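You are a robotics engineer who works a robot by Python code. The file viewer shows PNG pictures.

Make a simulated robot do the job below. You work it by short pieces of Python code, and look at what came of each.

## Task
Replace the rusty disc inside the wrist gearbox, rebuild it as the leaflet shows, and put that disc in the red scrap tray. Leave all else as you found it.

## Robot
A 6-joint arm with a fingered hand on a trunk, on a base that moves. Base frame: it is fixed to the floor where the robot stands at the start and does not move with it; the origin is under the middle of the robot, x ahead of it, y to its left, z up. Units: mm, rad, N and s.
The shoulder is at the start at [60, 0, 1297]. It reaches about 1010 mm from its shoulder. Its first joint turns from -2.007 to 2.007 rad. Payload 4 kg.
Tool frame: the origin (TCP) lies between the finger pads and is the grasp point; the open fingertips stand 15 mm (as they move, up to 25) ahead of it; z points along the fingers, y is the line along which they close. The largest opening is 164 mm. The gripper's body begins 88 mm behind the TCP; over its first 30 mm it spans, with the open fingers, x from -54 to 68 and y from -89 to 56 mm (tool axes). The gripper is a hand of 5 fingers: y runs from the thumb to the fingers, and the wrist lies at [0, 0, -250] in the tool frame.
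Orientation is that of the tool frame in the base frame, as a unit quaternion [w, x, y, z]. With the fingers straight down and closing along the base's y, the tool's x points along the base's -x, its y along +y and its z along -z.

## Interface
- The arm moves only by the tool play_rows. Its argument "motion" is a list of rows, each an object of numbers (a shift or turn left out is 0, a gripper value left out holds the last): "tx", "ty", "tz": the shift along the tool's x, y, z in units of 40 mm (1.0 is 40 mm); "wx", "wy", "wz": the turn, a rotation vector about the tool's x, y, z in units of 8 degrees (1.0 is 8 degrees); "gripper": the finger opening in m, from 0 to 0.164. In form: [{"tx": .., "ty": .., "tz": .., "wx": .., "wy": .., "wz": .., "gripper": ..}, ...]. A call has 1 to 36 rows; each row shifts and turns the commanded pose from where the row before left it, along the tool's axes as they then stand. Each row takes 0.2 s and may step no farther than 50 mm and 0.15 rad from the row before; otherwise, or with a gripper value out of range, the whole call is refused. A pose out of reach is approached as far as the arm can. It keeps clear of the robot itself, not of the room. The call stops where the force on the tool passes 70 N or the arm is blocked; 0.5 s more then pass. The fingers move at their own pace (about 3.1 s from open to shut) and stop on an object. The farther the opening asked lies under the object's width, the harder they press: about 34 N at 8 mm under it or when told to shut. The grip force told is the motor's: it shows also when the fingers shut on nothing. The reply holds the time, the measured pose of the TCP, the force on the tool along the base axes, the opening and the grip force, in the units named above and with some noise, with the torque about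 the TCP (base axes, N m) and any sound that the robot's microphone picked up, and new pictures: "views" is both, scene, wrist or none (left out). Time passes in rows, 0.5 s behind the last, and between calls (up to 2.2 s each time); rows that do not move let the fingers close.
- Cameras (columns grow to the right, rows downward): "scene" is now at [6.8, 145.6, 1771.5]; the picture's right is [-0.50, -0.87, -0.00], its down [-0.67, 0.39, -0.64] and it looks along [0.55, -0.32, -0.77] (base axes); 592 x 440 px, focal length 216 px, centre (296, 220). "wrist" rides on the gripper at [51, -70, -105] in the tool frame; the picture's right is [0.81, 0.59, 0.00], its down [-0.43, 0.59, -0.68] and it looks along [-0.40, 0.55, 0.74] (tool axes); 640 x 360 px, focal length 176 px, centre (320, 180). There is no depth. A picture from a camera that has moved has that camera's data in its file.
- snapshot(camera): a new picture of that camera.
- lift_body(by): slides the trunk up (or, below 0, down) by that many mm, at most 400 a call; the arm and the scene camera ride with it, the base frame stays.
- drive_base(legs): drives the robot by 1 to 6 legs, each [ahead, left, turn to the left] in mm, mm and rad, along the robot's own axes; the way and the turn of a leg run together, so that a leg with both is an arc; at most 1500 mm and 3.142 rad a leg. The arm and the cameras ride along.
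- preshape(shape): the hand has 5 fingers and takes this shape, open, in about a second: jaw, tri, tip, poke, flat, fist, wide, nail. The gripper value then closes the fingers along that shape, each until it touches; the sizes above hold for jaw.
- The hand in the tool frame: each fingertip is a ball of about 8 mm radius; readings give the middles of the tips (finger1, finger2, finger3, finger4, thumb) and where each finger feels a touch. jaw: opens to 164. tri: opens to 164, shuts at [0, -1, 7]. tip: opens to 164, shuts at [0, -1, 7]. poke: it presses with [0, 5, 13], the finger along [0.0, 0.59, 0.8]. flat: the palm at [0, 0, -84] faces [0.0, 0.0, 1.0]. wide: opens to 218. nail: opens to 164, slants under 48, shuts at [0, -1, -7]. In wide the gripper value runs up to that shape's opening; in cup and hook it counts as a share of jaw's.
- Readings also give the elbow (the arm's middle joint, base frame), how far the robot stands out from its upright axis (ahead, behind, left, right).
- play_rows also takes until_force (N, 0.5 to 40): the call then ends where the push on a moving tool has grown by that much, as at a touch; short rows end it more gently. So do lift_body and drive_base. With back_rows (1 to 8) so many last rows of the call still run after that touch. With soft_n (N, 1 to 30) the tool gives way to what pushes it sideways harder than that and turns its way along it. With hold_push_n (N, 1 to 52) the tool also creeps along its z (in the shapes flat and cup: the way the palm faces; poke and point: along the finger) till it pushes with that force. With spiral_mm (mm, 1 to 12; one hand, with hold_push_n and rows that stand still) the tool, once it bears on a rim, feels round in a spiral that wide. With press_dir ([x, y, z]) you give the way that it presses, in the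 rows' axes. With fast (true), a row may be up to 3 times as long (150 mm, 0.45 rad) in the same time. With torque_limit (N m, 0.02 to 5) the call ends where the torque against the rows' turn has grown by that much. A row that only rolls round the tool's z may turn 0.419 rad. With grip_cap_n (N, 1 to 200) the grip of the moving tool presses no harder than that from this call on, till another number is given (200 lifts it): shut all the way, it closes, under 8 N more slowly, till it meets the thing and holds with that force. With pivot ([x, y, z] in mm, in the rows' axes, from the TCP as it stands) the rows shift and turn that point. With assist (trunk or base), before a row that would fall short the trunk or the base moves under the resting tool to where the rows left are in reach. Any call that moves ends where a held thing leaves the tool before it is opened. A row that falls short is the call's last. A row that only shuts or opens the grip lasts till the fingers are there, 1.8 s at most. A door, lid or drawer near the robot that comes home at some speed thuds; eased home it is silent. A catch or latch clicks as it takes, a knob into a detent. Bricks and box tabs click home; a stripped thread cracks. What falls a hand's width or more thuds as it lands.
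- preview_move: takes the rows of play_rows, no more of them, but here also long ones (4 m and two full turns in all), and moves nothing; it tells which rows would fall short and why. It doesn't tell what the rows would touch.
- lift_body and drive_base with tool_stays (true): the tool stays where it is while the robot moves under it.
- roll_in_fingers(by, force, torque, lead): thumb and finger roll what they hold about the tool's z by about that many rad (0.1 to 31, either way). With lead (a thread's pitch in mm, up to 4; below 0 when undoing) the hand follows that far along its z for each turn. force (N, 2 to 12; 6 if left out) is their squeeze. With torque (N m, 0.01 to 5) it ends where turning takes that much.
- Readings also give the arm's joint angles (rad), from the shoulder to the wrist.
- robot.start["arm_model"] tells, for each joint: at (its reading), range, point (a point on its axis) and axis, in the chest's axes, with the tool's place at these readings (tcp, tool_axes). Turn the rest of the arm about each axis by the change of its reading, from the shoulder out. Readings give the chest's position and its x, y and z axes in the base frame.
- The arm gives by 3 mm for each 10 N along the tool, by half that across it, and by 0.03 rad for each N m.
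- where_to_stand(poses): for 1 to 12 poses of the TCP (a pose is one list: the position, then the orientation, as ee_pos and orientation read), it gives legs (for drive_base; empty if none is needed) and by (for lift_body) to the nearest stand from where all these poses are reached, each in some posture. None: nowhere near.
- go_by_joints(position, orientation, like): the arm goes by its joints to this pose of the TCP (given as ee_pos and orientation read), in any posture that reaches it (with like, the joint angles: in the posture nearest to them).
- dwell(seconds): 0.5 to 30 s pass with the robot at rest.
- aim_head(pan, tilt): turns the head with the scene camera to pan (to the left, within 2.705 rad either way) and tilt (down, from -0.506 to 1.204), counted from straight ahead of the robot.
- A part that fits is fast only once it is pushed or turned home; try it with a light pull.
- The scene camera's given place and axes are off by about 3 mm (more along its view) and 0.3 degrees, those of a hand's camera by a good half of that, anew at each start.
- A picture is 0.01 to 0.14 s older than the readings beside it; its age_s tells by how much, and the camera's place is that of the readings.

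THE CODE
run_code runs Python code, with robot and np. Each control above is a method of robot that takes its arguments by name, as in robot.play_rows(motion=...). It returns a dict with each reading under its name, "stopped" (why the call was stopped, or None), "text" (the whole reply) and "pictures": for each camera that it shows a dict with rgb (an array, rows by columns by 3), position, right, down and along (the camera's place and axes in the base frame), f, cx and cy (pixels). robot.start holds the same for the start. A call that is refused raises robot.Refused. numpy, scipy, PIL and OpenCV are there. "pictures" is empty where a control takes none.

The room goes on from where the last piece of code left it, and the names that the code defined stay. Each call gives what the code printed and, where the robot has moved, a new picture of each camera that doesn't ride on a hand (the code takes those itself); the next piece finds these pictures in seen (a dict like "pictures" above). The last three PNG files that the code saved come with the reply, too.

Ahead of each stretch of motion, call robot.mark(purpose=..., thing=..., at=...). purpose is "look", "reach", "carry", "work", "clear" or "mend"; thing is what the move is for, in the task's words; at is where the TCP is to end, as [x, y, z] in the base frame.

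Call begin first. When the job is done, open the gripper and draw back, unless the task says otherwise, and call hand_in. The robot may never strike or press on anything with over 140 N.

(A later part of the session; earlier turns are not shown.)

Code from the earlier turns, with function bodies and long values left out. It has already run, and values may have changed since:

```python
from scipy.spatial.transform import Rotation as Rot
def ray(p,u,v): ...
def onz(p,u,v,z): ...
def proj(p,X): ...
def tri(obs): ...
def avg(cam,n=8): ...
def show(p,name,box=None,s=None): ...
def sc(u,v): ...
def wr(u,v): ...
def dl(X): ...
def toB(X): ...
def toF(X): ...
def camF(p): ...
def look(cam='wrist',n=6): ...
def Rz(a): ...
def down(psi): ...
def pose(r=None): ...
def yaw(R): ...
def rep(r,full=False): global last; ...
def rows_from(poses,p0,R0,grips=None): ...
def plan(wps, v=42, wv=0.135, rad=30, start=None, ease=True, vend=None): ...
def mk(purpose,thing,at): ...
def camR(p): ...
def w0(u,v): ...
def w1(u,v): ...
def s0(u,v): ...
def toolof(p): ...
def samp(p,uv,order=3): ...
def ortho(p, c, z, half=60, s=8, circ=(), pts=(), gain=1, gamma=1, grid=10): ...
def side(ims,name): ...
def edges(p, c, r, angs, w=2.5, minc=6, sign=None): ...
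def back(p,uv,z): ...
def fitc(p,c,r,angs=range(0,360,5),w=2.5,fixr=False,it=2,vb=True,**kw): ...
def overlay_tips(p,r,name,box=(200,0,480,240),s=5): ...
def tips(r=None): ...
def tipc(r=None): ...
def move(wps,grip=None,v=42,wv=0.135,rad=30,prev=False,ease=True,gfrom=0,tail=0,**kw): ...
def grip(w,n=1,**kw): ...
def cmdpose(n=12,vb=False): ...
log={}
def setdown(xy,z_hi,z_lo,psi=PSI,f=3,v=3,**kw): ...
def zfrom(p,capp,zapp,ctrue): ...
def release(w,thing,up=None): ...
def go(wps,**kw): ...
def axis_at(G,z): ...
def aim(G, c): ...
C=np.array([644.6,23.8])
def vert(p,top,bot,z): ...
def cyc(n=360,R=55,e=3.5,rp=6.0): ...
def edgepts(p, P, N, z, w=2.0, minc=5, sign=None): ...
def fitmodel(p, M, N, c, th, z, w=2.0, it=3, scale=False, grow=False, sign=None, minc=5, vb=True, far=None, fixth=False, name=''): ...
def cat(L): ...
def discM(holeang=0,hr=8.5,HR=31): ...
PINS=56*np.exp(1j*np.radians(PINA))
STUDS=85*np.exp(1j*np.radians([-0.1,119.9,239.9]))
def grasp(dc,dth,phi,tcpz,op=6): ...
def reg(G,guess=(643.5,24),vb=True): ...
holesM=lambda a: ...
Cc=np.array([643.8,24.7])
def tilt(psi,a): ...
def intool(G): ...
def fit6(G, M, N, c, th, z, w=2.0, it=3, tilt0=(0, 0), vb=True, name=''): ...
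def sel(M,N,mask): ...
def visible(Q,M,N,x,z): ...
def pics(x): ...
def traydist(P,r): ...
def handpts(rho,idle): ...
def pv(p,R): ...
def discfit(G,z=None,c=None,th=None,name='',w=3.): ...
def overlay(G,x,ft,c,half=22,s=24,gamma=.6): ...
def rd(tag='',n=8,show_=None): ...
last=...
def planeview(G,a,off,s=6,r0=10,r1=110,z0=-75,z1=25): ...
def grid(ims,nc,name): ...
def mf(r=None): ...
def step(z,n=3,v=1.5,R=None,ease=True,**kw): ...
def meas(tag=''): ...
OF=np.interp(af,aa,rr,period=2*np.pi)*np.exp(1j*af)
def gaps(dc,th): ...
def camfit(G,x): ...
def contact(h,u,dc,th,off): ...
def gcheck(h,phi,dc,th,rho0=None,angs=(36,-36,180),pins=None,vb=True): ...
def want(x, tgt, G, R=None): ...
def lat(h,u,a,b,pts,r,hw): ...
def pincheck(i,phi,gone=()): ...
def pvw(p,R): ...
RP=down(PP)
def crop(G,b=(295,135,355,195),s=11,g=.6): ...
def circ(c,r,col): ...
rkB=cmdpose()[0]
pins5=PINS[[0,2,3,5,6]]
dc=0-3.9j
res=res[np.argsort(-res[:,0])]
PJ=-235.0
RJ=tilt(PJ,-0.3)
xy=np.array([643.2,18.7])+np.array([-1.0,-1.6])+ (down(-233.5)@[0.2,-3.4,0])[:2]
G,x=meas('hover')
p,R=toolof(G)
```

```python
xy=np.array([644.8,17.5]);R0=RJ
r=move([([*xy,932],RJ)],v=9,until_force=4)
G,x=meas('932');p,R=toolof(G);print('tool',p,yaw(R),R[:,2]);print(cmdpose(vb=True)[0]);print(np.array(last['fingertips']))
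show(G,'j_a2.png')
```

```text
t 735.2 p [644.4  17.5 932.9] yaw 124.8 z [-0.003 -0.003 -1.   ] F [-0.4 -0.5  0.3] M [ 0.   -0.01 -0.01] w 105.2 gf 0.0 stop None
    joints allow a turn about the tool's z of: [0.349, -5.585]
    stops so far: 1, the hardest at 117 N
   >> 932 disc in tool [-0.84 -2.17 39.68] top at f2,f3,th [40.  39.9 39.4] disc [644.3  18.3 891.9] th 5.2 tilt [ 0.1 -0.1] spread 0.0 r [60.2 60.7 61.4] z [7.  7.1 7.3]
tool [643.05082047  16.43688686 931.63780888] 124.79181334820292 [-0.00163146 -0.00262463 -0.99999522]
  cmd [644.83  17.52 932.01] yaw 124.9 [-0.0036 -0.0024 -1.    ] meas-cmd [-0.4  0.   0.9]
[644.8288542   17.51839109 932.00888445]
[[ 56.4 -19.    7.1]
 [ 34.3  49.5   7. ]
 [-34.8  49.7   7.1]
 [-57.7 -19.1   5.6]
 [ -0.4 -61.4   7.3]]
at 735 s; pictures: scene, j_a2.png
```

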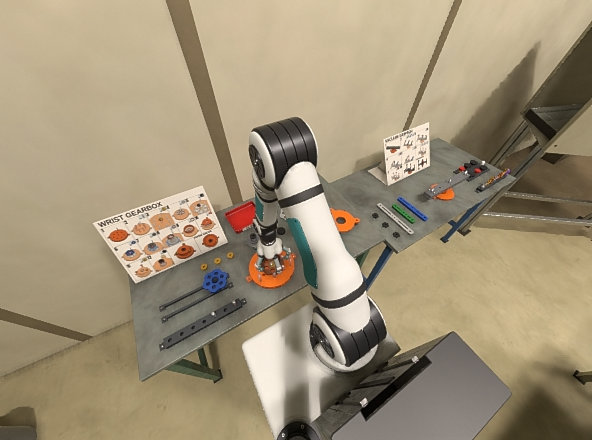

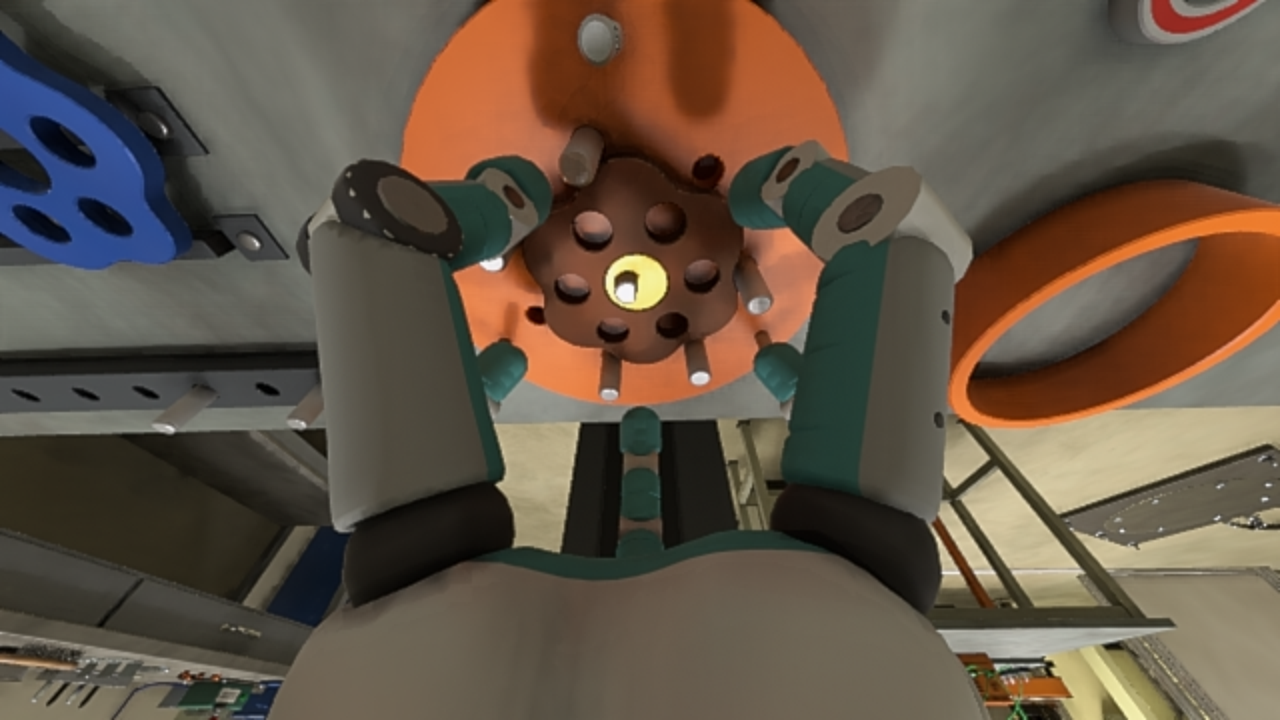

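```python
xy=np.array([644.8,17.6])
r=move([([*xy,908],RJ)],v=4,ease=False,until_force=3)
if not r['stopped']:
    G,x=meas('908')
    r=move([([*xy,895],RJ)],v=2,ease=False,until_force=4)
G,x=meas('low');p,R=toolof(G);print('tool',p,yaw(R),R[:,2]);print(cmdpose(vb=True)[0]);print(np.array(last['fingertips']))
show(G,'j_a3.png')
```

```text
t 736.8 p [644.2  18.1 909.8] yaw 124.8 z [-0.003 -0.003 -1.   ] F [-0.7  0.7  0.3] M [ 0.05  0.04 -0.05] w 105.2 gf 0.0 stop None
    joints allow a turn about the tool's z of: [0.349, -5.585]
    stops so far: 1, the hardest at 117 N
   >> 908 disc in tool [-1.   -2.23 16.25] top at f2,f3,th [16.5 16.3 16.1] disc [643.5  19.9 891.8] th 5.1 tilt [0. 0.] spread 0.0 r [60.2 60.7 61.4] z [7.  7.1 7.3]
t 738.9 p [643.2  17.3 898.2] yaw 124.8 z [-0.003 -0.003 -1.   ] F [-0.2  0.3 -0.1] M [-0.    0.01  0.  ] w 105.4 gf 0.0 stop stopped in row 7: the force on the tool changed by as much as was asked; the commanded pose now lies on the row's line, as far along as the tool got
    joints allow a turn about the tool's z of: [0.349, -5.585]
    stops so far: 1, the hardest at 117 N
    stopped in row 7: the force on the tool changed by as much as was asked; the commanded pose now lies on the row's line, as far along as the tool got
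   >> low disc in tool [-0.98 -2.07  5.3 ] top at f2,f3,th [5.5 5.2 5.2] disc [643.3  19.  891.7] th 5.2 tilt [-0.   0.2] spread 0.0 r [60.2 60.7 61.4] z [7.  7.1 7.3]
tool [642.20722545  17.07300569 896.96161121] 124.84843102365141 [-0.0019353  -0.00498652 -0.99998569]
  cmd [644.65  17.39 898.37] yaw 125.0 [-0.0047 -0.0035 -1.    ] meas-cmd [-1.4 -0.1 -0.2]
[644.64775011  17.39198476 898.36547543]
[[ 58.  -18.9   5.6]
 [ 34.3  49.5   7. ]
 [-34.8  49.7   7.1]
 [-58.  -18.7   5.9]
 [ -0.4 -61.4   7.3]]
at 739 s; pictures: scene, j_a3.png
```

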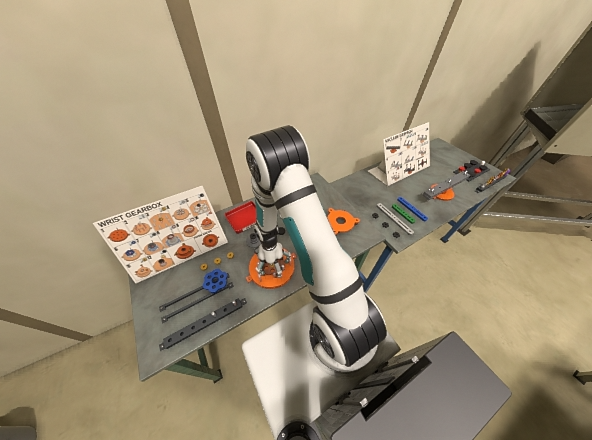

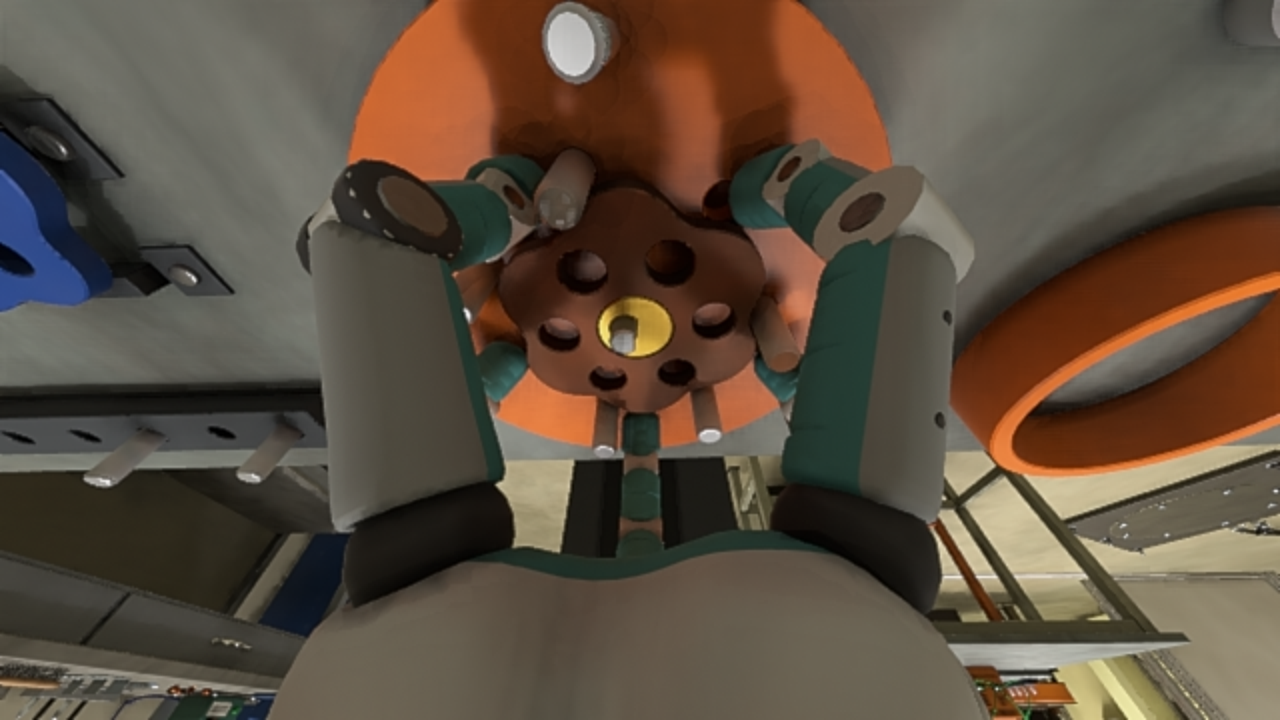

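```python
def m5(tag=''):
    G,x=meas(tag);T=np.array(last['fingertips']);p,R=toolof(G)
    c_=R.T@(x[:3]-p);W=(R@T.T).T+p
    P=(x[0]+1j*x[1])+OF*np.exp(1j*x[3])
    d=np.array([abs(P-(w[0]+1j*w[1])).min() for w in W])
    n_=R.T@Rot.from_rotvec([x[4],x[5],0]).apply([0,0,-1.]);ztop=c_[2]-((T[:,:2]*.9-c_[:2])@n_[:2])/n_[2]
    print('   >> r',np.hypot(T[:,0],T[:,1]).round(1),'off wall',d.round(1),'tip below top',(T[:,2]-ztop).round(1))
    return G,x
r=rep(robot.play_rows(motion=[{'tx':0}]*4+[{'gripper':.084}]+[{'tx':0}]*3,hold_push_n=12,grip_cap_n=12))
G,x=m5('closed');print(cmdpose(vb=True)[0]);show(G,'j_a4.png')
```

```text
t 741.4 p [643.   17.7 897.7] yaw 124.8 z [-0.005 -0.003 -1.   ] F [-0.7  0.2 10.2] M [0.03 0.11 0.03] w 87.2 gf 11.9 stop None
    mean force: [-0.57, 0.39, 11.21]
    touch: [[47.9, -14.7, 7.4], [30.5, 41.1, 7.0], [-30.7, 40.9, 8.2], [-49.5, -15.7, 7.8], [0.7, -48.0, 6.2]]
    joints allow a turn about the tool's z of: [0.349, -5.585]
    stops so far: 1, the hardest at 117 N
   >> closed disc in tool [-0.18 -2.77  4.59] top at f2,f3,th [4.9 4.9 4.3] disc [643.9  18.3 892.2] th 5.2 tilt [0. 0.] spread 0.0 r [52.  54.3 49.9] z [6.2 7.  5.8]
   >> r [51.5 52.  54.3 52.4 49.9] off wall [1.1 2.1 4.1 2.1 1.6] tip below top [1.4 1.3 2.1 0.9 1.5]
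  cmd [643.87  17.52 892.77] yaw 125.0 [-0.0059 -0.0033 -1.    ] meas-cmd [-0.9  0.2  4.9]
[643.87080608  17.52088976 892.7662506 ]
at 741 s; pictures: scene, j_a4.png
```

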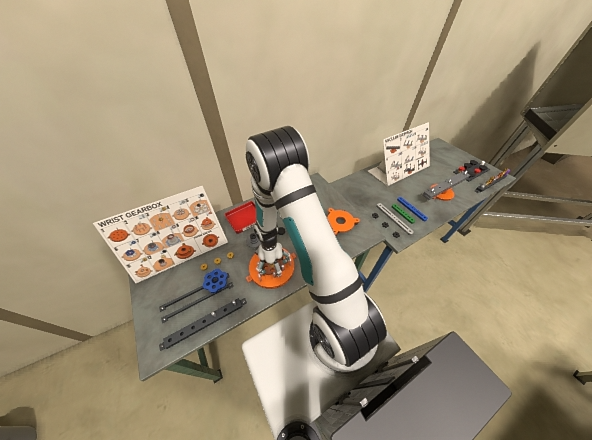

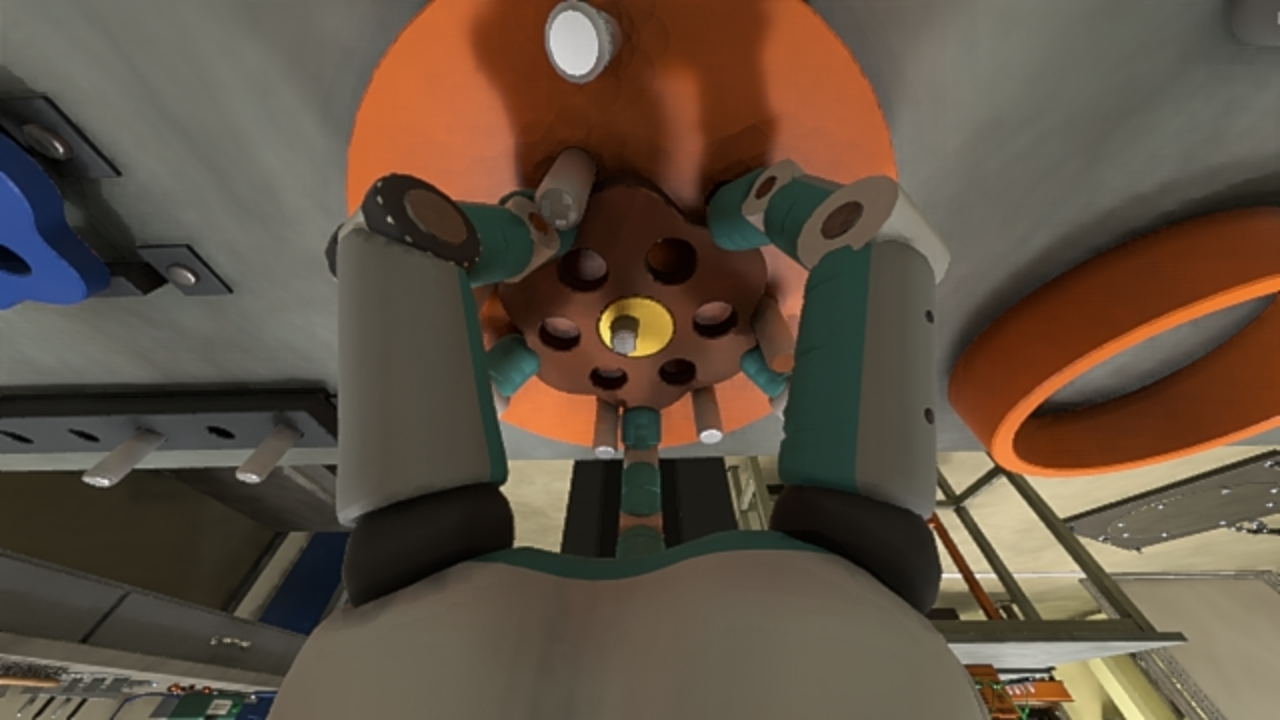

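```python
xy=np.array([644.0,17.6])
def step5(z,n=3,v=1.5,R=None,**kw):
    r=move([([*xy,z],R0 if R is None else R)],v=v,tail=n,**kw)
    return m5(z)
mk('carry','rusty disc out of the gearbox',[*xy,965])
G,x=step5(897.5)
G,x=step5(899.5,v=1)
```

```text
t 743.1 p [645.   18.  900.6] yaw 124.9 z [-0.007 -0.004 -1.   ] F [-0.6  1.6  8.3] M [-0.03  0.12  0.03] w 86.5 gf 5.4 stop None
    mean force: [0.61, 1.16, 7.6]
    touch: [[45.7, -14.8, 8.0], [29.0, 40.7, 8.5], [-30.3, 41.4, 8.2], [-49.3, -15.8, 8.2], [-0.2, -47.4, 7.7]]
    joints allow a turn about the tool's z of: [0.349, -5.585]
    stops so far: 1, the hardest at 117 N
   >> 897.5 disc in tool [-0.77 -2.18  7.48] top at f2,f3,th [7.9 7.7 7.1] disc [644.3  18.3 891.3] th 4.9 tilt [0. 0.] spread 0.0 r [52.3 54.9 49.9] z [5.2 6.2 5.8]
   >> r [51.6 52.3 54.9 52.5 49.9] off wall [2.1 2.3 3.8 1.7 2.2] tip below top [-2.  -2.7 -1.5 -1.7 -1.3]
t 745.0 p [643.8  18.4 901.2] yaw 124.9 z [-0.007 -0.004 -1.   ] F [-0.1  0.4  5.2] M [-0.03  0.12  0.  ] w 86.0 gf 5.3 stop None
    mean force: [-0.63, -0.24, 5.58]
    touch: [[47.4, -12.5, 13.0], [27.6, 42.6, 13.3], [-30.9, 42.4, 13.1], [-49.7, -13.6, 14.0], [0.6, -47.2, 9.7]]
    joints allow a turn about the tool's z of: [0.349, -5.585]
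    stops so far: 1, the hardest at 117 N
   >> 899.5 disc in tool [-0.27 -2.7   9.47] top at f2,f3,th [9.8 9.7 9.2] disc [644.1  18.3 891.2] th 5.2 tilt [ 0. -0.] spread 0.0 r [51.6 51.1 50.4] z [5.6 6.  6.8]
   >> r [51.5 51.6 51.1 52.2 50.4] off wall [0.8 1.6 0.8 1.5 2.2] tip below top [-3.8 -4.2 -3.7 -2.2 -2.4]
at 745 s; pictures: scene
```

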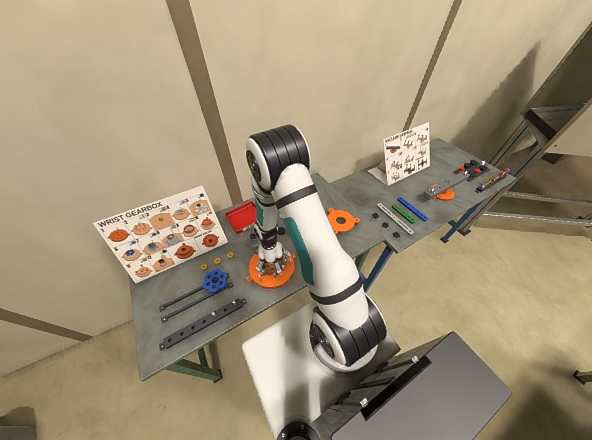

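```python
mk('mend','rusty disc',[*xy,897])
r=grip(104,1)
xy=np.array([644.6,17.6])
r=move([([*xy,896.3],RJ)],v=1.5,ease=False,tail=2)
G,x=m5('open')
r=rep(robot.play_rows(motion=[{'tx':0}]*2+[{'gripper':.084}]+[{'tx':0}]*3,hold_push_n=10,grip_cap_n=5))
G,x=m5('closed5');print(cmdpose(vb=True)[0]);show(G,'j_a5.png')
```

```text
t 746.4 p [644.3  18.2 901.5] yaw 124.8 z [-0.007 -0.004 -1.   ] F [ 0.7  0.5 -0.1] M [-0.02  0.01 -0.02] w 104.7 gf 0.1 stop None
    mean force: [-0.24, 0.3, 0.2]
    joints allow a turn about the tool's z of: [0.349, -5.585]
    stops so far: 1, the hardest at 117 N
  tips centre [644.1  18.3] dia 105.5 z [895.3 895.2 894.4]
t 747.7 p [644.1  18.7 899.1] yaw 124.8 z [-0.007 -0.002 -1.   ] F [-0.9 -0.   4.8] M [ 0.11 -0.07  0.01] w 104.6 gf 0.1 stop None
    mean force: [-0.74, 0.06, 4.66]
    touch: [[58.3, -20.0, 16.1], -, -, [-57.6, -21.7, 14.7], -]
    joints allow a turn about the tool's z of: [0.349, -5.585]
    stops so far: 1, the hardest at 117 N
   >> open disc in tool [-0.18 -3.28  5.27] top at f2,f3,th [5.4 5.3 5.2] disc [644.5  19.1 891.2] th 5.1 tilt [-0.1  0.1] spread 0.0 r [60.7 60.8 59.9] z [6.6 6.8 6.4]
   >> r [60.5 60.7 60.8 59.8 59.9] off wall [ 9.4 11.1 11.1  8.3 11.1] tip below top [0.5 1.2 1.5 1.6 1.2]
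t 749.7 p [644.2  18.6 898.7] yaw 125.0 z [-0.003 -0.003 -1.   ] F [-0.5 -0.9  9.1] M [ 0.06 -0.06  0.07] w 95.4 gf 5.1 stop None
    mean force: [-0.65, 0.25, 8.92]
    touch: [[52.5, -15.0, 12.5], [30.3, 41.9, 8.2], [-30.9, 41.9, 8.4], [-53.9, -18.7, 11.7], [0.6, -47.7, 5.9]]
    joints allow a turn about the tool's z of: [0.349, -5.585]
    stops so far: 1, the hardest at 117 N
   >> closed5 disc in tool [-0.27 -3.16  5.06] top at f2,f3,th [5.2 5.1 5. ] disc [644.4  19.1 891.1] th 5.0 tilt [-0.1  0.1] spread 0.0 r [57.1 57.5 54.1] z [5.7 7.2 5.5]
   >> r [56.3 57.1 57.5 59.1 54.1] off wall [5.3 7.5 7.6 7.8 5.4] tip below top [1.7 0.5 2.1 0.7 0.5]
  cmd [643.76  17.69 893.3 ] yaw 124.9 [-0.0032 -0.0022 -1.    ] meas-cmd [0.4 0.9 5.4]
[643.76073466  17.69002063 893.30383673]
at 750 s; pictures: scene, j_a5.png
```

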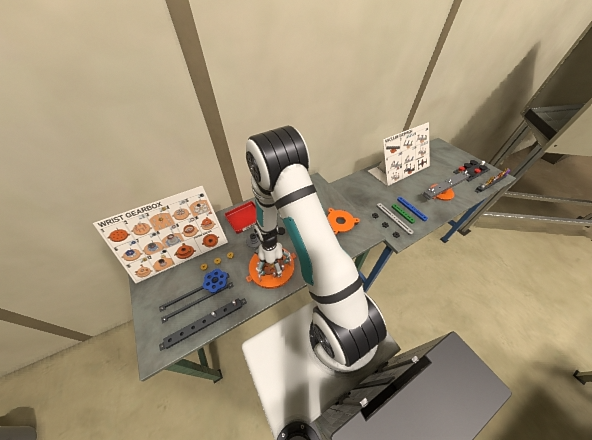

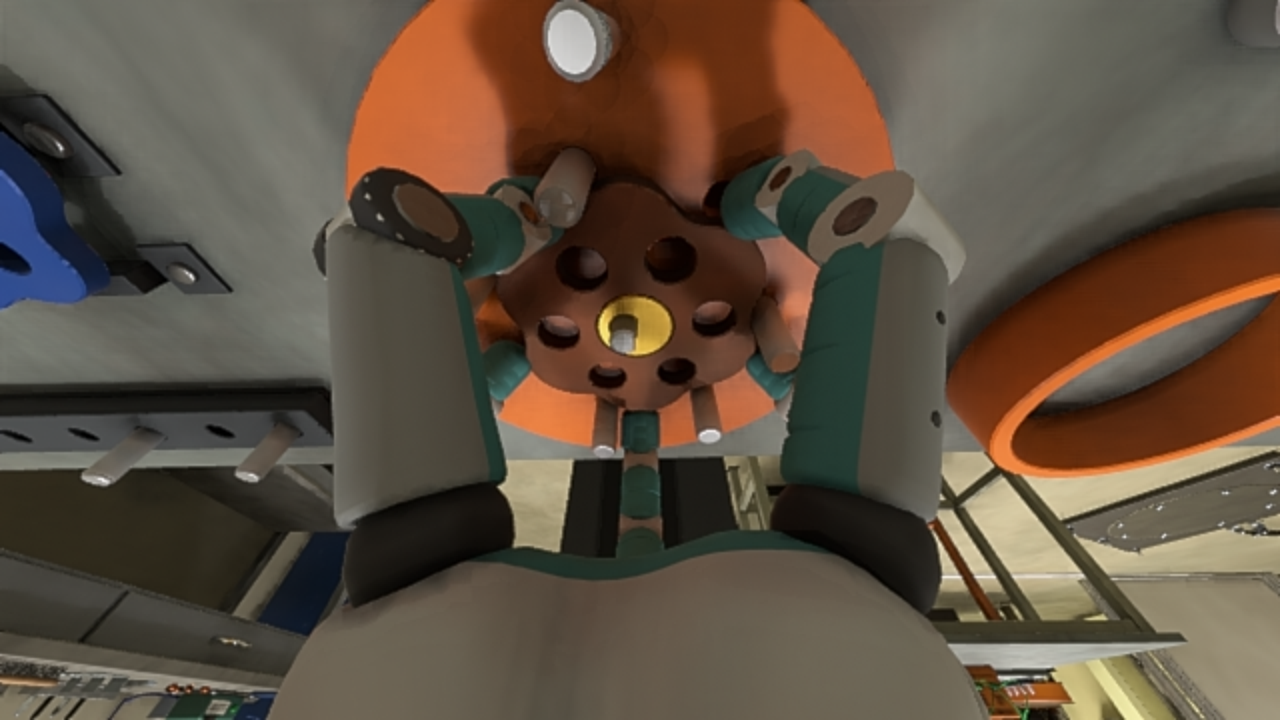

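```python
r=rep(robot.play_rows(motion=[{'tx':0}]*5,hold_push_n=24))
G,x=m5('push24')
r=rep(robot.play_rows(motion=[{'tx':0}]*3,grip_cap_n=7.5))
G,x=m5('cap7.5');print(cmdpose(vb=True)[0])
```

```text
t 750.9 p [644.9  17.7 897. ] yaw 125.0 z [-0.003 -0.003 -1.   ] F [-0.6 -1.6 21.6] M [ 0.04 -0.04  0.09] w 95.5 gf 5.3 stop None
    mean force: [-1.12, 0.22, 21.04]
    touch: [[54.6, -14.9, 13.2], [31.5, 42.8, 9.3], [-32.9, 44.3, 10.2], [-55.3, -19.9, 12.9], [1.5, -47.9, 6.2]]
    joints allow a turn about the tool's z of: [0.349, -5.585]
    stops so far: 1, the hardest at 117 N
   >> push24 disc in tool [-0.49 -3.01  4.73] top at f2,f3,th [5.  4.9 4.5] disc [644.3  19.1 891.1] th 4.8 tilt [ 0.1 -0. ] spread 0.0 r [57.1 58.3 54.1] z [5.7 6.  5.5]
   >> r [56.3 57.1 58.3 59.1 54.1] off wall [5.6 7.5 8.1 7.6 5.6] tip below top [2.  0.7 1.1 1.  1. ]
t 751.6 p [644.9  17.9 896.9] yaw 125.0 z [-0.006 -0.005 -1.   ] F [-0.4 -0.1 23.1] M [0.02 0.07 0.08] w 94.9 gf 7.0 stop None
    mean force: [-1.29, 0.25, 21.78]
    touch: [[53.4, -14.8, 12.2], [30.1, 42.6, 8.9], [-32.3, 44.1, 10.3], [-54.4, -18.2, 11.8], [1.0, -50.1, 8.4]]
    joints allow a turn about the tool's z of: [0.349, -5.585]
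    stops so far: 1, the hardest at 117 N
   >> cap7.5 disc in tool [-0.29 -2.95  4.53] top at f2,f3,th [4.9 4.8 4.2] disc [644.2  18.4 891.8] th 4.8 tilt [ 0.1 -0.1] spread 0.0 r [57.1 58.3 54.1] z [5.7 6.  5.5]
   >> r [56.3 57.1 58.3 57.6 54.1] off wall [5.5 7.3 8.2 6.4 5.6] tip below top [2.3 0.8 1.2 1.2 1.3]
  cmd [644.11  17.84 888.37] yaw 124.9 [-0.0025 -0.0032 -1.    ] meas-cmd [0.8 0.  8.5]
[644.10901246  17.84052613 888.36694543]
at 752 s; pictures: scene
```

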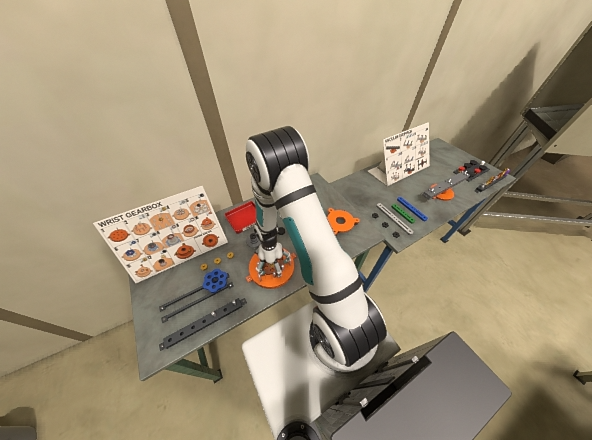

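```python
r=rep(robot.play_rows(motion=[{'tx':0}]*2,grip_cap_n=9))
G,x=m5('cap9')
xy=np.array([644.0,17.9])
mk('carry','rusty disc out of the gearbox',[*xy,965])
if last['grip_width']>92.5:
    G,x=step5(897.0,v=2)
    if last['grip_width']>92.5:
        G,x=step5(899.0,v=1)
```

```text
t 752.9 p [643.5  18.3 896. ] yaw 125.0 z [-0.01  -0.005 -1.   ] F [-0.7 -0.2  3.7] M [-0.05  0.19 -0.02] w 87.3 gf 9.4 stop stopped in row 2: the force on the tool passed its limit at 89 N (the readings are from after the stop); the commanded pose is now the measured one
    mean force: [-0.78, -0.01, 21.88]
    touch: [[47.2, -14.6, 5.7], [29.8, 41.3, 7.7], [-30.4, 42.4, 6.3], [-48.4, -15.8, 6.5], [0.1, -47.1, 6.0]]
    joints allow a turn about the tool's z of: [0.349, -5.585]
    stops so far: 2, the hardest at 117 N
    stopped in row 2: the force on the tool passed its limit at 89 N (the readings are from after the stop); the commanded pose is now the measured one
   >> cap9 disc in tool [-0.17 -1.89  5.01] top at f2,f3,th [5.3 5.3 4.7] disc [644.1  19.3 890.5] th 3.9 tilt [0.  0.1] spread 0.0 r [53.3 54.7 48.8] z [6.5 6.2 5.3]
   >> r [51.2 53.3 54.7 52.6 48.8] off wall [1.7 3.  3.8 2.5 1.4] tip below top [0.8 1.2 0.9 1.5 0.6]
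at 753 s; hardest force stop 89 N; pictures: scene
```

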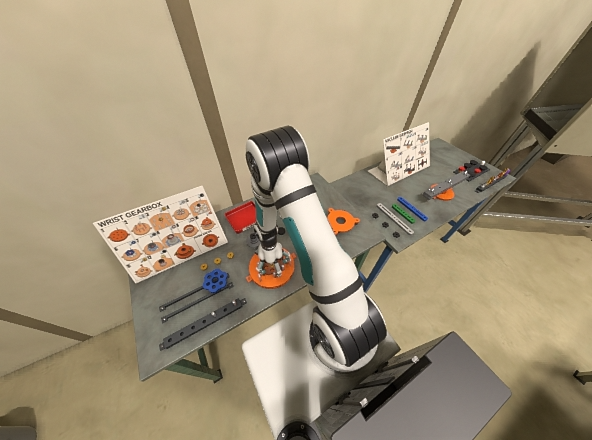

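```python
mk('mend','rusty disc',[*xy,897])
r=grip(103,1,grip_cap_n=7.5)
G,x=m5('open');print(cmdpose(vb=True)[0]);print(np.array(last['fingertips']))
print({k:(type(v).__name__) for k,v in log.items()})
```

```text
t 754.6 p [645.1  19.2 897. ] yaw 124.9 z [-0.002 -0.006 -1.   ] F [-0.3  0.4  3.5] M [-0.1  -0.17 -0.01] w 105.2 gf 0.1 stop None
    mean force: [-0.4, 0.29, 3.06]
    touch: [[61.8, -20.4, 16.7], -, [-30.7, 42.7, 6.8], [-63.2, -24.6, 14.9], -]
    joints allow a turn about the tool's z of: [0.349, -5.585]
    stops so far: 2, the hardest at 117 N
  tips centre [643.94  18.88] dia 104.0 z [891.5 891.6 891.2]
   >> open disc in tool [-0.36 -1.38  5.18] top at f2,f3,th [5.2 5.2 5.1] disc [644.9  19.1 891.8] th 3.9 tilt [-0.1  0.1] spread 0.0 r [60.6 61.1 58.9] z [5.9 5.5 5.5]
   >> r [63.2 60.6 61.1 64.5 58.9] off wall [13.3  9.9  9.7 13.4 11.7] tip below top [1.9 0.7 0.3 2.  0.4]
  cmd [645.11  17.79 895.52] yaw 125.1 [-1.6e-03 -6.0e-04 -1.0e+00] meas-cmd [-0.   1.4  1.5]
[645.10940384  17.78602083 895.51799607]
[[ 60.2 -19.1   7.1]
 [ 36.3  48.5   5.9]
 [-36.6  48.9   5.5]
 [-61.5 -19.5   7.1]
 [ -0.9 -58.9   5.5]]
{'cap_grip': 'tuple', 'cap_set': 'tuple', 'cap_rel': 'dict', 'nutB_off': 'tuple', 'nutB_set': 'tuple', 'nutB_rel': 'dict', 'nutL_set': 'tuple', 'nutL_rel': 'dict', 'nutR_set': 'tuple', 'nutR_rel': 'dict', 'cover_grip': 'tuple', 'cover_set': 'tuple', 'cover_rel': 'dict', 'inside0': 'dict', 'inside1': 'dict', 'ring_grip': 'tuple', 'ring_set': 'tuple', 'ring_rel': 'dict', 'inside2': 'dict', 'bear_grip': 'tuple', 'bear_up': 'tuple', 'bear_set': 'tuple', 'bear_rel': 'dict', 'inside3': 'dict', 'hub_grip': 'tuple', 'hub_up': 'tuple', 'hub_set': 'tuple', 'hub_setpic': 'dict', 'hub_rel': 'dict', 'inside4': 'dict', 'blue0': 'dict', 'blue_grip': 'tuple', 'blue_fell':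 'dict', 'cam0': 'dict', 'cam_grip': 'tuple', 'cam_up': 'dict', 'cam_set': 'tuple', 'cam_rel': 'dict', 'tray0': 'dict', 'scene_tray': 'dict', 'rust0': 'dict', 'scene_tray1': 'dict', 'rust_grip': 'tuple', 'rd_floor5': 'tuple', 'rd_cap5': 'tuple', 'rd_press24': 'tuple', 'rd_g3': 'tuple', 'rd_g4': 'tuple', 'rd_g5': 'tuple', 'rd_g6': 'tuple', 'pinA_grip': 'tuple', 'rackA': 'dict', 'pinA_set': 'tuple', 'pinB0': 'dict', 'pinB_grip': 'dict'}
at 755 s; pictures: scene
```

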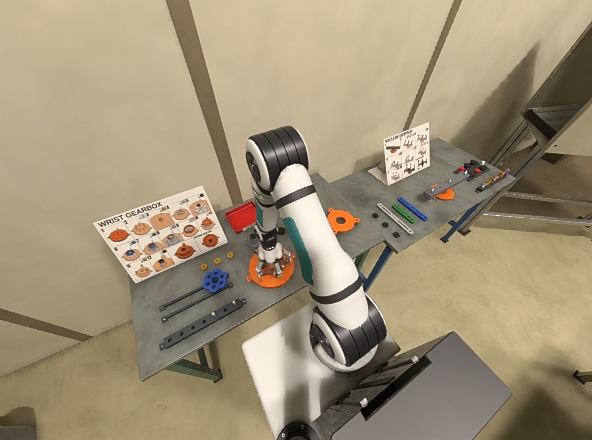

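```python
def findr(v):
    if isinstance(v,dict): return v if 'fingertips' in v else None
    for a in v:
        if isinstance(a,dict) and 'fingertips' in a: return a
for k,v in log.items():
    q=findr(v)
    if q is None: continue
    T=np.array(q['fingertips']);tl=[l for l in q['text'].split('\n') if l.startswith('touch')]
    if not tl: continue
    tt=eval(tl[0][6:].strip().replace('-,','None,').replace('-]','None]'))
    print(k,'w',q['grip_width'],'gf',q['finger_force'],'Fz %.1f'%q['force'][2],q.get('shape'),'\n    r',np.hypot(T[:,0],T[:,1]).round(1),'z',T[:,2],'\n    touch in',[None if t is None else round(np.hypot(*T[i,:2])-np.hypot(*t[:2]),1) for i,t in enumerate(tt)],'dz',[None if t is None else round(t[2]-T[i,2],1) for i,t in enumerate(tt)])
```

```text
cam_set w 24.1 gf 11.8 Fz 0.4 nail 
    r [93.9 17.  20.1 93.3 20.1] z [ 5.6 -8.1 -7.9  5.6 -8.1] 
    touch in [None, np.float64(4.0), np.float64(3.6), None, np.float64(4.4)] dz [None, np.float64(0.2), np.float64(0.6), None, np.float64(7.1)]
rust_grip w 89.3 gf 12.0 Fz 8.3 tip 
    r [103.5  51.4  54.  105.4  51. ] z [1.1 6.2 6.  0.9 6.1] 
    touch in [None, np.float64(2.0), np.float64(1.2), None, np.float64(1.2)] dz [None, np.float64(2.2), np.float64(3.3), None, np.float64(2.1)]
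rd_floor5 w 104.5 gf 0.0 Fz 4.5 tip 
    r [118.3  60.8  60.2 117.5  59.9] z [-11.1   7.4   7.   -8.5   6.8] 
    touch in [None, np.float64(-1.4), np.float64(-0.9), None, None] dz [None, np.float64(8.1), np.float64(9.4), None, None]
rd_cap5 w 90.0 gf 4.9 Fz 4.8 tip 
    r [ 97.4  53.4  53.  103.4  51.8] z [2.6 7.  7.1 0.4 5.9] 
    touch in [None, np.float64(2.5), np.float64(2.4), None, np.float64(-0.3)] dz [None, np.float64(0.0), np.float64(-0.7), None, np.float64(4.4)]
rd_press24 w 90.4 gf 4.8 Fz 22.5 tip 
    r [ 97.4  54.2  54.5 103.4  51.8] z [2.6 6.3 5.8 0.4 5.9] 
    touch in [None, np.float64(1.8), np.float64(1.3), None, np.float64(-2.9)] dz [None, np.float64(6.1), np.float64(5.2), None, np.float64(5.0)]
rd_g3 w 94.1 gf 12.2 Fz 22.3 nail 
    r [97.  56.4 56.9 93.9 53.7] z [4.4 5.9 6.4 5.1 5.3] 
    touch in [None, np.float64(2.9), np.float64(2.7), None, np.float64(0.7)] dz [None, np.float64(6.2), np.float64(5.2), None, np.float64(5.6)]
rd_g4 w 79.1 gf 26.6 Fz 30.9 nail 
    r [93.3 51.6 54.7 93.9 49. ] z [4.5 5.5 6.4 5.1 5.2] 
    touch in [None, np.float64(1.4), np.float64(1.5), None, np.float64(0.6)] dz [None, np.float64(3.1), np.float64(2.4), None, np.float64(3.5)]
rd_g5 w 92.0 gf 7.4 Fz 7.7 nail 
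    r [94.1 53.2 56.  95.6 54.1] z [4.8 6.  7.1 4.5 6. ] 
    touch in [None, np.float64(2.6), np.float64(2.1), None, np.float64(1.3)] dz [None, np.float64(2.8), np.float64(3.5), None, np.float64(3.8)]
rd_g6 w 99.8 gf 1.3 Fz 15.2 nail 
    r [118.8  58.8  59.8 115.5  58.5] z [-11.2   5.6   5.8  -8.2   5.4] 
    touch in [None, np.float64(-0.2), np.float64(0.8), None, np.float64(-3.2)] dz [None, np.float64(8.3), np.float64(9.0), None, np.float64(8.3)]
pinA_grip w 4.6 gf 8.9 Fz 0.4 tri 
    r [105.7  12.1  12.5 103.3  10.1] z [-0.1  6.6  7.3  0.9  7.2] 
    touch in [None, np.float64(5.0), np.float64(5.5), None, np.float64(4.9)] dz [None, np.float64(-0.5), np.float64(0.3), None, np.float64(0.8)]
pinA_set w 5.7 gf 12.5 Fz 0.3 tri 
    r [105.7  11.9  12.7  93.4  10.1] z [-0.1  6.2  7.1  4.6  7.2] 
    touch in [None, np.float64(5.0), np.float64(5.6), None, np.float64(5.5)] dz [None, np.float64(0.1), np.float64(-0.7), None, np.float64(0.7)]
pinB_grip w 8.0 gf 12.0 Fz 0.2 tri 
    r [102.7  11.   12.8 101.9  11.5] z [0.2 7.4 5.6 1.4 6.2] 
    touch in [None, np.float64(5.5), np.float64(6.1), None, np.float64(5.0)] dz [None, np.float64(-0.4), np.float64(1.6), None, np.float64(-0.3)]
at 755 s; pictures: none, as the robot has not moved
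```

```python
mk('reach','rusty disc',[*xy,897])
r=rep(robot.play_rows(motion=[{'tx':0}]*3+[{'gripper':.088}]+[{'tx':0}]*2,hold_push_n=11,grip_cap_n=5))
G,x=m5('closed5')
if last['grip_width']>93:
    r=rep(robot.play_rows(motion=[{'tx':0}]*2,grip_cap_n=7.5))
    G,x=m5('7.5')
print(cmdpose(vb=True)[0])
```

```text
t 756.7 p [644.9  18.8 896.6] yaw 125.0 z [-0.007 -0.004 -1.   ] F [-0.7  0.2 11.2] M [-0.03  0.04  0.02] w 93.8 gf 5.2 stop None
    mean force: [-0.02, 0.12, 10.63]
    touch: [[52.6, -14.2, 11.0], [30.6, 43.8, 9.6], [-33.2, 44.3, 8.9], [-54.1, -19.3, 12.2], [-0.1, -46.3, 5.4]]
    joints allow a turn about the tool's z of: [0.349, -5.585]
    stops so far: 2, the hardest at 117 N
   >> closed5 disc in tool [-0.66 -1.49  4.98] top at f2,f3,th [5.4 5.2 4.7] disc [644.1  18.2 892. ] th 3.7 tilt [0.1 0. ] spread 0.0 r [57.6 59.7 52.3] z [7.2 7.3 6.5]
   >> r [55.5 57.6 59.7 57.8 52.3] off wall [6.4 7.2 8.2 6.5 5.3] tip below top [0.7 1.8 2.1 1.1 1.8]
t 757.3 p [645.   18.8 896.5] yaw 125.2 z [-0.002 -0.001 -1.   ] F [-0.   0.9 10.4] M [-0.02 -0.01  0.01] w 92.9 gf 7.5 stop None
    mean force: [0.19, 0.02, 10.26]
    touch: [[50.2, -13.1, 11.0], [30.6, 43.3, 8.3], [-33.4, 44.8, 10.2], [-51.3, -16.9, 9.6], [-0.2, -46.9, 7.3]]
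    joints allow a turn about the tool's z of: [0.349, -5.585]
    stops so far: 2, the hardest at 117 N
   >> 7.5 disc in tool [-0.69 -1.53  4.84] top at f2,f3,th [5.  4.8 4.8] disc [644.2  18.4 892. ] th 3.8 tilt [-0.   0.2] spread 0.0 r [57.6 59.6 52.3] z [5.8 6.2 6.5]
   >> r [55.5 57.6 59.6 57.8 52.3] off wall [6.3 7.2 8.  6.4 5.3] tip below top [0.7 0.8 1.4 1.1 1.7]
  cmd [645.09  18.58 893.71] yaw 125.0 [-0.0025 -0.0014 -1.    ] meas-cmd [-0.1  0.3  2.8]
[645.09356003  18.58499824 893.71336974]
at 757 s; pictures: scene
```

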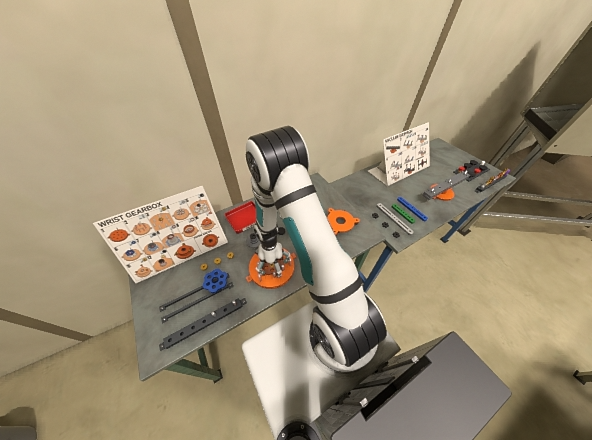

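```python
xy=np.array([645.0,18.5])
mk('carry','rusty disc out of the gearbox',[*xy,965])
G,x=step5(900.0,v=1.5,n=3)
```

```text
t 759.7 p [644.7  18.  900.8] yaw 125.0 z [-0.007 -0.004 -1.   ] F [-1.6 -0.5  2. ] M [0.02 0.04 0.05] w 86.1 gf 0.6 stop None
    mean force: [-0.41, 0.46, 1.84]
    touch: [-, [29.9, 40.7, 9.0], [-32.4, 42.4, 8.5], [-48.7, -15.1, 9.0], [0.3, -45.8, 9.3]]
    joints allow a turn about the tool's z of: [0.349, -5.585]
    stops so far: 2, the hardest at 117 N
   >> 900.0 disc in tool [-0.87 -1.06  7.91] top at f2,f3,th [8.2 8.1 7.7] disc [643.8  17.9 891.2] th 3.5 tilt [-0.1  0. ] spread 0.0 r [53.9 55.9 49.4] z [7.6 7.1 7.5]
   >> r [51.2 53.9 55.9 54.1 49.4] off wall [3.  3.5 3.9 3.2 2.8] tip below top [-1.8 -0.6 -1.  -1.9 -0.2]
at 760 s; pictures: scene
```

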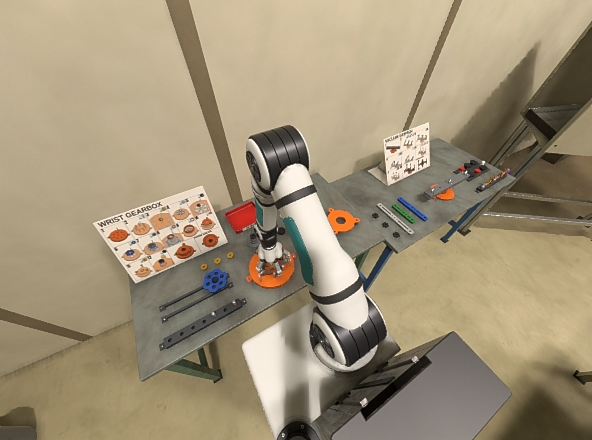

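```python
for k in ['cam_grip','cam_set','rust_grip','rd_floor5','rd_cap5','rd_press24','rd_g3','rd_g4','rd_g5','rd_g6','pinA_grip','pinA_set','blue_grip','cap_grip','ring_grip','cover_grip','hub_grip','bear_grip']:
    v=log[k];q=findr(v)
    print(k,[type(a).__name__ for a in v] if isinstance(v,tuple) else '')
    if q is not None:
        tl=[l for l in q['text'].split('\n') if l.startswith('touch')]
        print('   ',pose(q)[0].round(1),q['time_s'],np.array(q['fingertips']).tolist(),tl)
print(last['text'])
G=look('wrist',16);crop(G,(340,60,440,150),10,.7).save('f1_a.png');crop(G,(230,65,330,155),10,.7).save('th_a.png');crop(G,(225,150,415,270),6,.7).save('f234_a.png')
```

```text
cam_grip ['tuple', 'tuple', 'list', 'dict']
cam_set ['dict', 'tuple', 'dict']
    [809.1  43.3 915.1] 593.5 [[89.2, -29.2, 5.6], [10.0, 13.8, -8.1], [-11.9, 16.2, -7.9], [-88.7, -28.8, 5.6], [-0.5, -20.1, -8.1]] ['touch: [-, [7.0, 11.0, -7.9], [-10.6, 12.7, -7.3], -, [-4.8, -15.0, -1.0]]']
rust_grip ['dict', 'dict']
    [643.5  18.3 898. ] 605.6 [[98.4, -32.2, 1.1], [30.3, 41.5, 6.2], [-31.5, 43.9, 6.0], [-99.9, -33.6, 0.9], [0.2, -51.0, 6.1]] ['touch: [-, [28.7, 40.2, 8.4], [-32.3, 41.8, 9.3], -, [-1.0, -49.8, 8.2]]']
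rd_floor5 ['dict', 'ndarray', 'dict']
    [642.3  18.8 897.6] 610.3 [[112.5, -36.6, -11.1], [35.6, 49.3, 7.4], [-35.6, 48.6, 7.0], [-111.7, -36.4, -8.5], [0.4, -59.9, 6.8]] ['touch: [-, [37.9, 49.3, 15.5], [-37.1, 48.6, 16.4], -, -]']
rd_cap5 ['dict', 'ndarray', 'dict']
    [642.7  18.8 897.5] 613.2 [[92.8, -29.6, 2.6], [31.0, 43.5, 7.0], [-31.8, 42.4, 7.1], [-98.2, -32.4, 0.4], [0.1, -51.8, 5.9]] ['touch: [-, [29.9, 41.2, 7.0], [-29.1, 41.4, 6.4], -, [0.1, -52.1, 10.3]]']
rd_press24 ['dict', 'ndarray', 'dict']
    [643.5  19.  896.8] 614.8 [[92.8, -29.6, 2.6], [32.5, 43.4, 6.3], [-32.5, 43.7, 5.8], [-98.2, -32.4, 0.4], [0.1, -51.8, 5.9]] ['touch: [-, [31.4, 42.0, 12.4], [-32.8, 41.8, 11.0], -, [-1.3, -54.7, 10.9]]']
rd_g3 ['dict', 'ndarray', 'dict']
    [642.7  19.3 897.3] 637.0 [[92.6, -29.0, 4.4], [33.4, 45.4, 5.9], [-33.5, 46.0, 6.4], [-89.3, -29.0, 5.1], [0.1, -53.7, 5.3]] ['touch: [-, [31.7, 43.0, 12.1], [-32.8, 43.1, 11.6], -, [0.3, -53.0, 10.9]]']
rd_g4 ['dict', 'ndarray', 'dict']
    [642.9  19.5 895.2] 645.6 [[88.9, -28.2, 4.5], [31.5, 40.9, 5.5], [-32.3, 44.1, 6.4], [-89.3, -29.0, 5.1], [-0.4, -49.0, 5.2]] ['touch: [-, [30.3, 40.1, 8.6], [-30.7, 43.4, 8.8], -, [0.1, -48.4, 8.7]]']
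rd_g5 ['dict', 'ndarray', 'dict']
    [643.4  18.4 896.8] 649.5 [[89.6, -28.8, 4.8], [31.4, 42.9, 6.0], [-32.9, 45.3, 7.1], [-91.2, -28.8, 4.5], [0.5, -54.1, 6.0]] ['touch: [-, [29.9, 40.8, 8.8], [-32.3, 43.1, 10.6], -, [0.9, -52.8, 9.8]]']
rd_g6 ['dict', 'ndarray', 'dict']
    [645.1  20.  896.4] 657.3 [[113.0, -36.6, -11.2], [34.2, 47.8, 5.6], [-34.8, 48.6, 5.8], [-109.6, -36.3, -8.2], [0.3, -58.5, 5.4]] ['touch: [-, [35.0, 47.5, 13.9], [-36.6, 46.3, 14.8], -, [-1.1, -61.7, 13.7]]']
pinA_grip ['dict', 'tuple', 'dict']
    [620.8  73.2 912.6] 704.1 [[100.3, -33.3, -0.1], [7.3, 9.7, 6.6], [-7.8, 9.8, 7.3], [-97.9, -32.9, 0.9], [-0.1, -10.1, 7.2]] ['touch: [-, [3.8, 6.0, 6.1], [-4.2, 5.6, 7.6], -, [0.1, -5.2, 8.0]]']
pinA_set ['dict', 'tuple', 'dict']
    [563.4 227.3 906.2] 711.6 [[100.3, -33.3, -0.1], [6.7, 9.8, 6.2], [-7.4, 10.3, 7.1], [-89.0, -28.3, 4.6], [-0.1, -10.1, 7.2]] ['touch: [-, [4.2, 5.4, 6.3], [-3.6, 6.1, 6.4], -, [0.0, -4.6, 7.9]]']
blue_grip ['tuple', 'tuple', 'list', 'dict']
cap_grip ['tuple', 'tuple', 'list', 'dict']
ring_grip ['tuple', 'tuple', 'list', 'dict']
cover_grip ['tuple', 'tuple', 'list', 'dict']
hub_grip ['tuple', 'tuple', 'list', 'dict']
bear_grip ['tuple', 'tuple', 'list', 'dict']
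time_s: 759.7
ee_pos: [606.9, -218.2, 900.8]
orientation: [0.003, 0.786, -0.618, -0.003]
force: [-1.7, 0.1, 2.0]
mean force: [-0.41, 0.46, 1.84]
moment: [0.03, 0.03, 0.05]
grip_width: 86.1
finger_force: 0.6
shape: jaw
fingertips: [[48.5, -16.4, 6.1], [32.3, 43.1, 7.6], [-33.1, 45.1, 7.1], [-51.3, -17.1, 5.9], [-0.4, -49.4, 7.5]]
touch: [-, [29.9, 40.7, 9.0], [-32.4, 42.4, 8.5], [-48.7, -15.1, 9.0], [0.3, -45.8, 9.3]]
joint angles: [-0.021, 0.742, 0.0, 2.133, -0.012, 0.272, 2.562]
elbow: [469.9, -164.9, 1530.7]
joints allow a turn about the tool's z of: [0.349, -5.585]
trunk travel left (down, up): [-825.0, 165.0]
robot x, y, heading: [164.9, -54.9, -0.381]
stands out: [589.0, 344.0, 311.0, 316.0]
chest position: [166.6, -55.3, 1296.1]
chest axes: [[0.9312, -0.3644, -0.0013], [0.3644, 0.9312, -0.0009], [0.0016, 0.0003, 1.0]]
head pan, tilt: [-0.525, 0.881]
stops so far: 2, the hardest at 117 N
at 760 s; pictures: f1_a.png, th_a.png, f234_a.png
```

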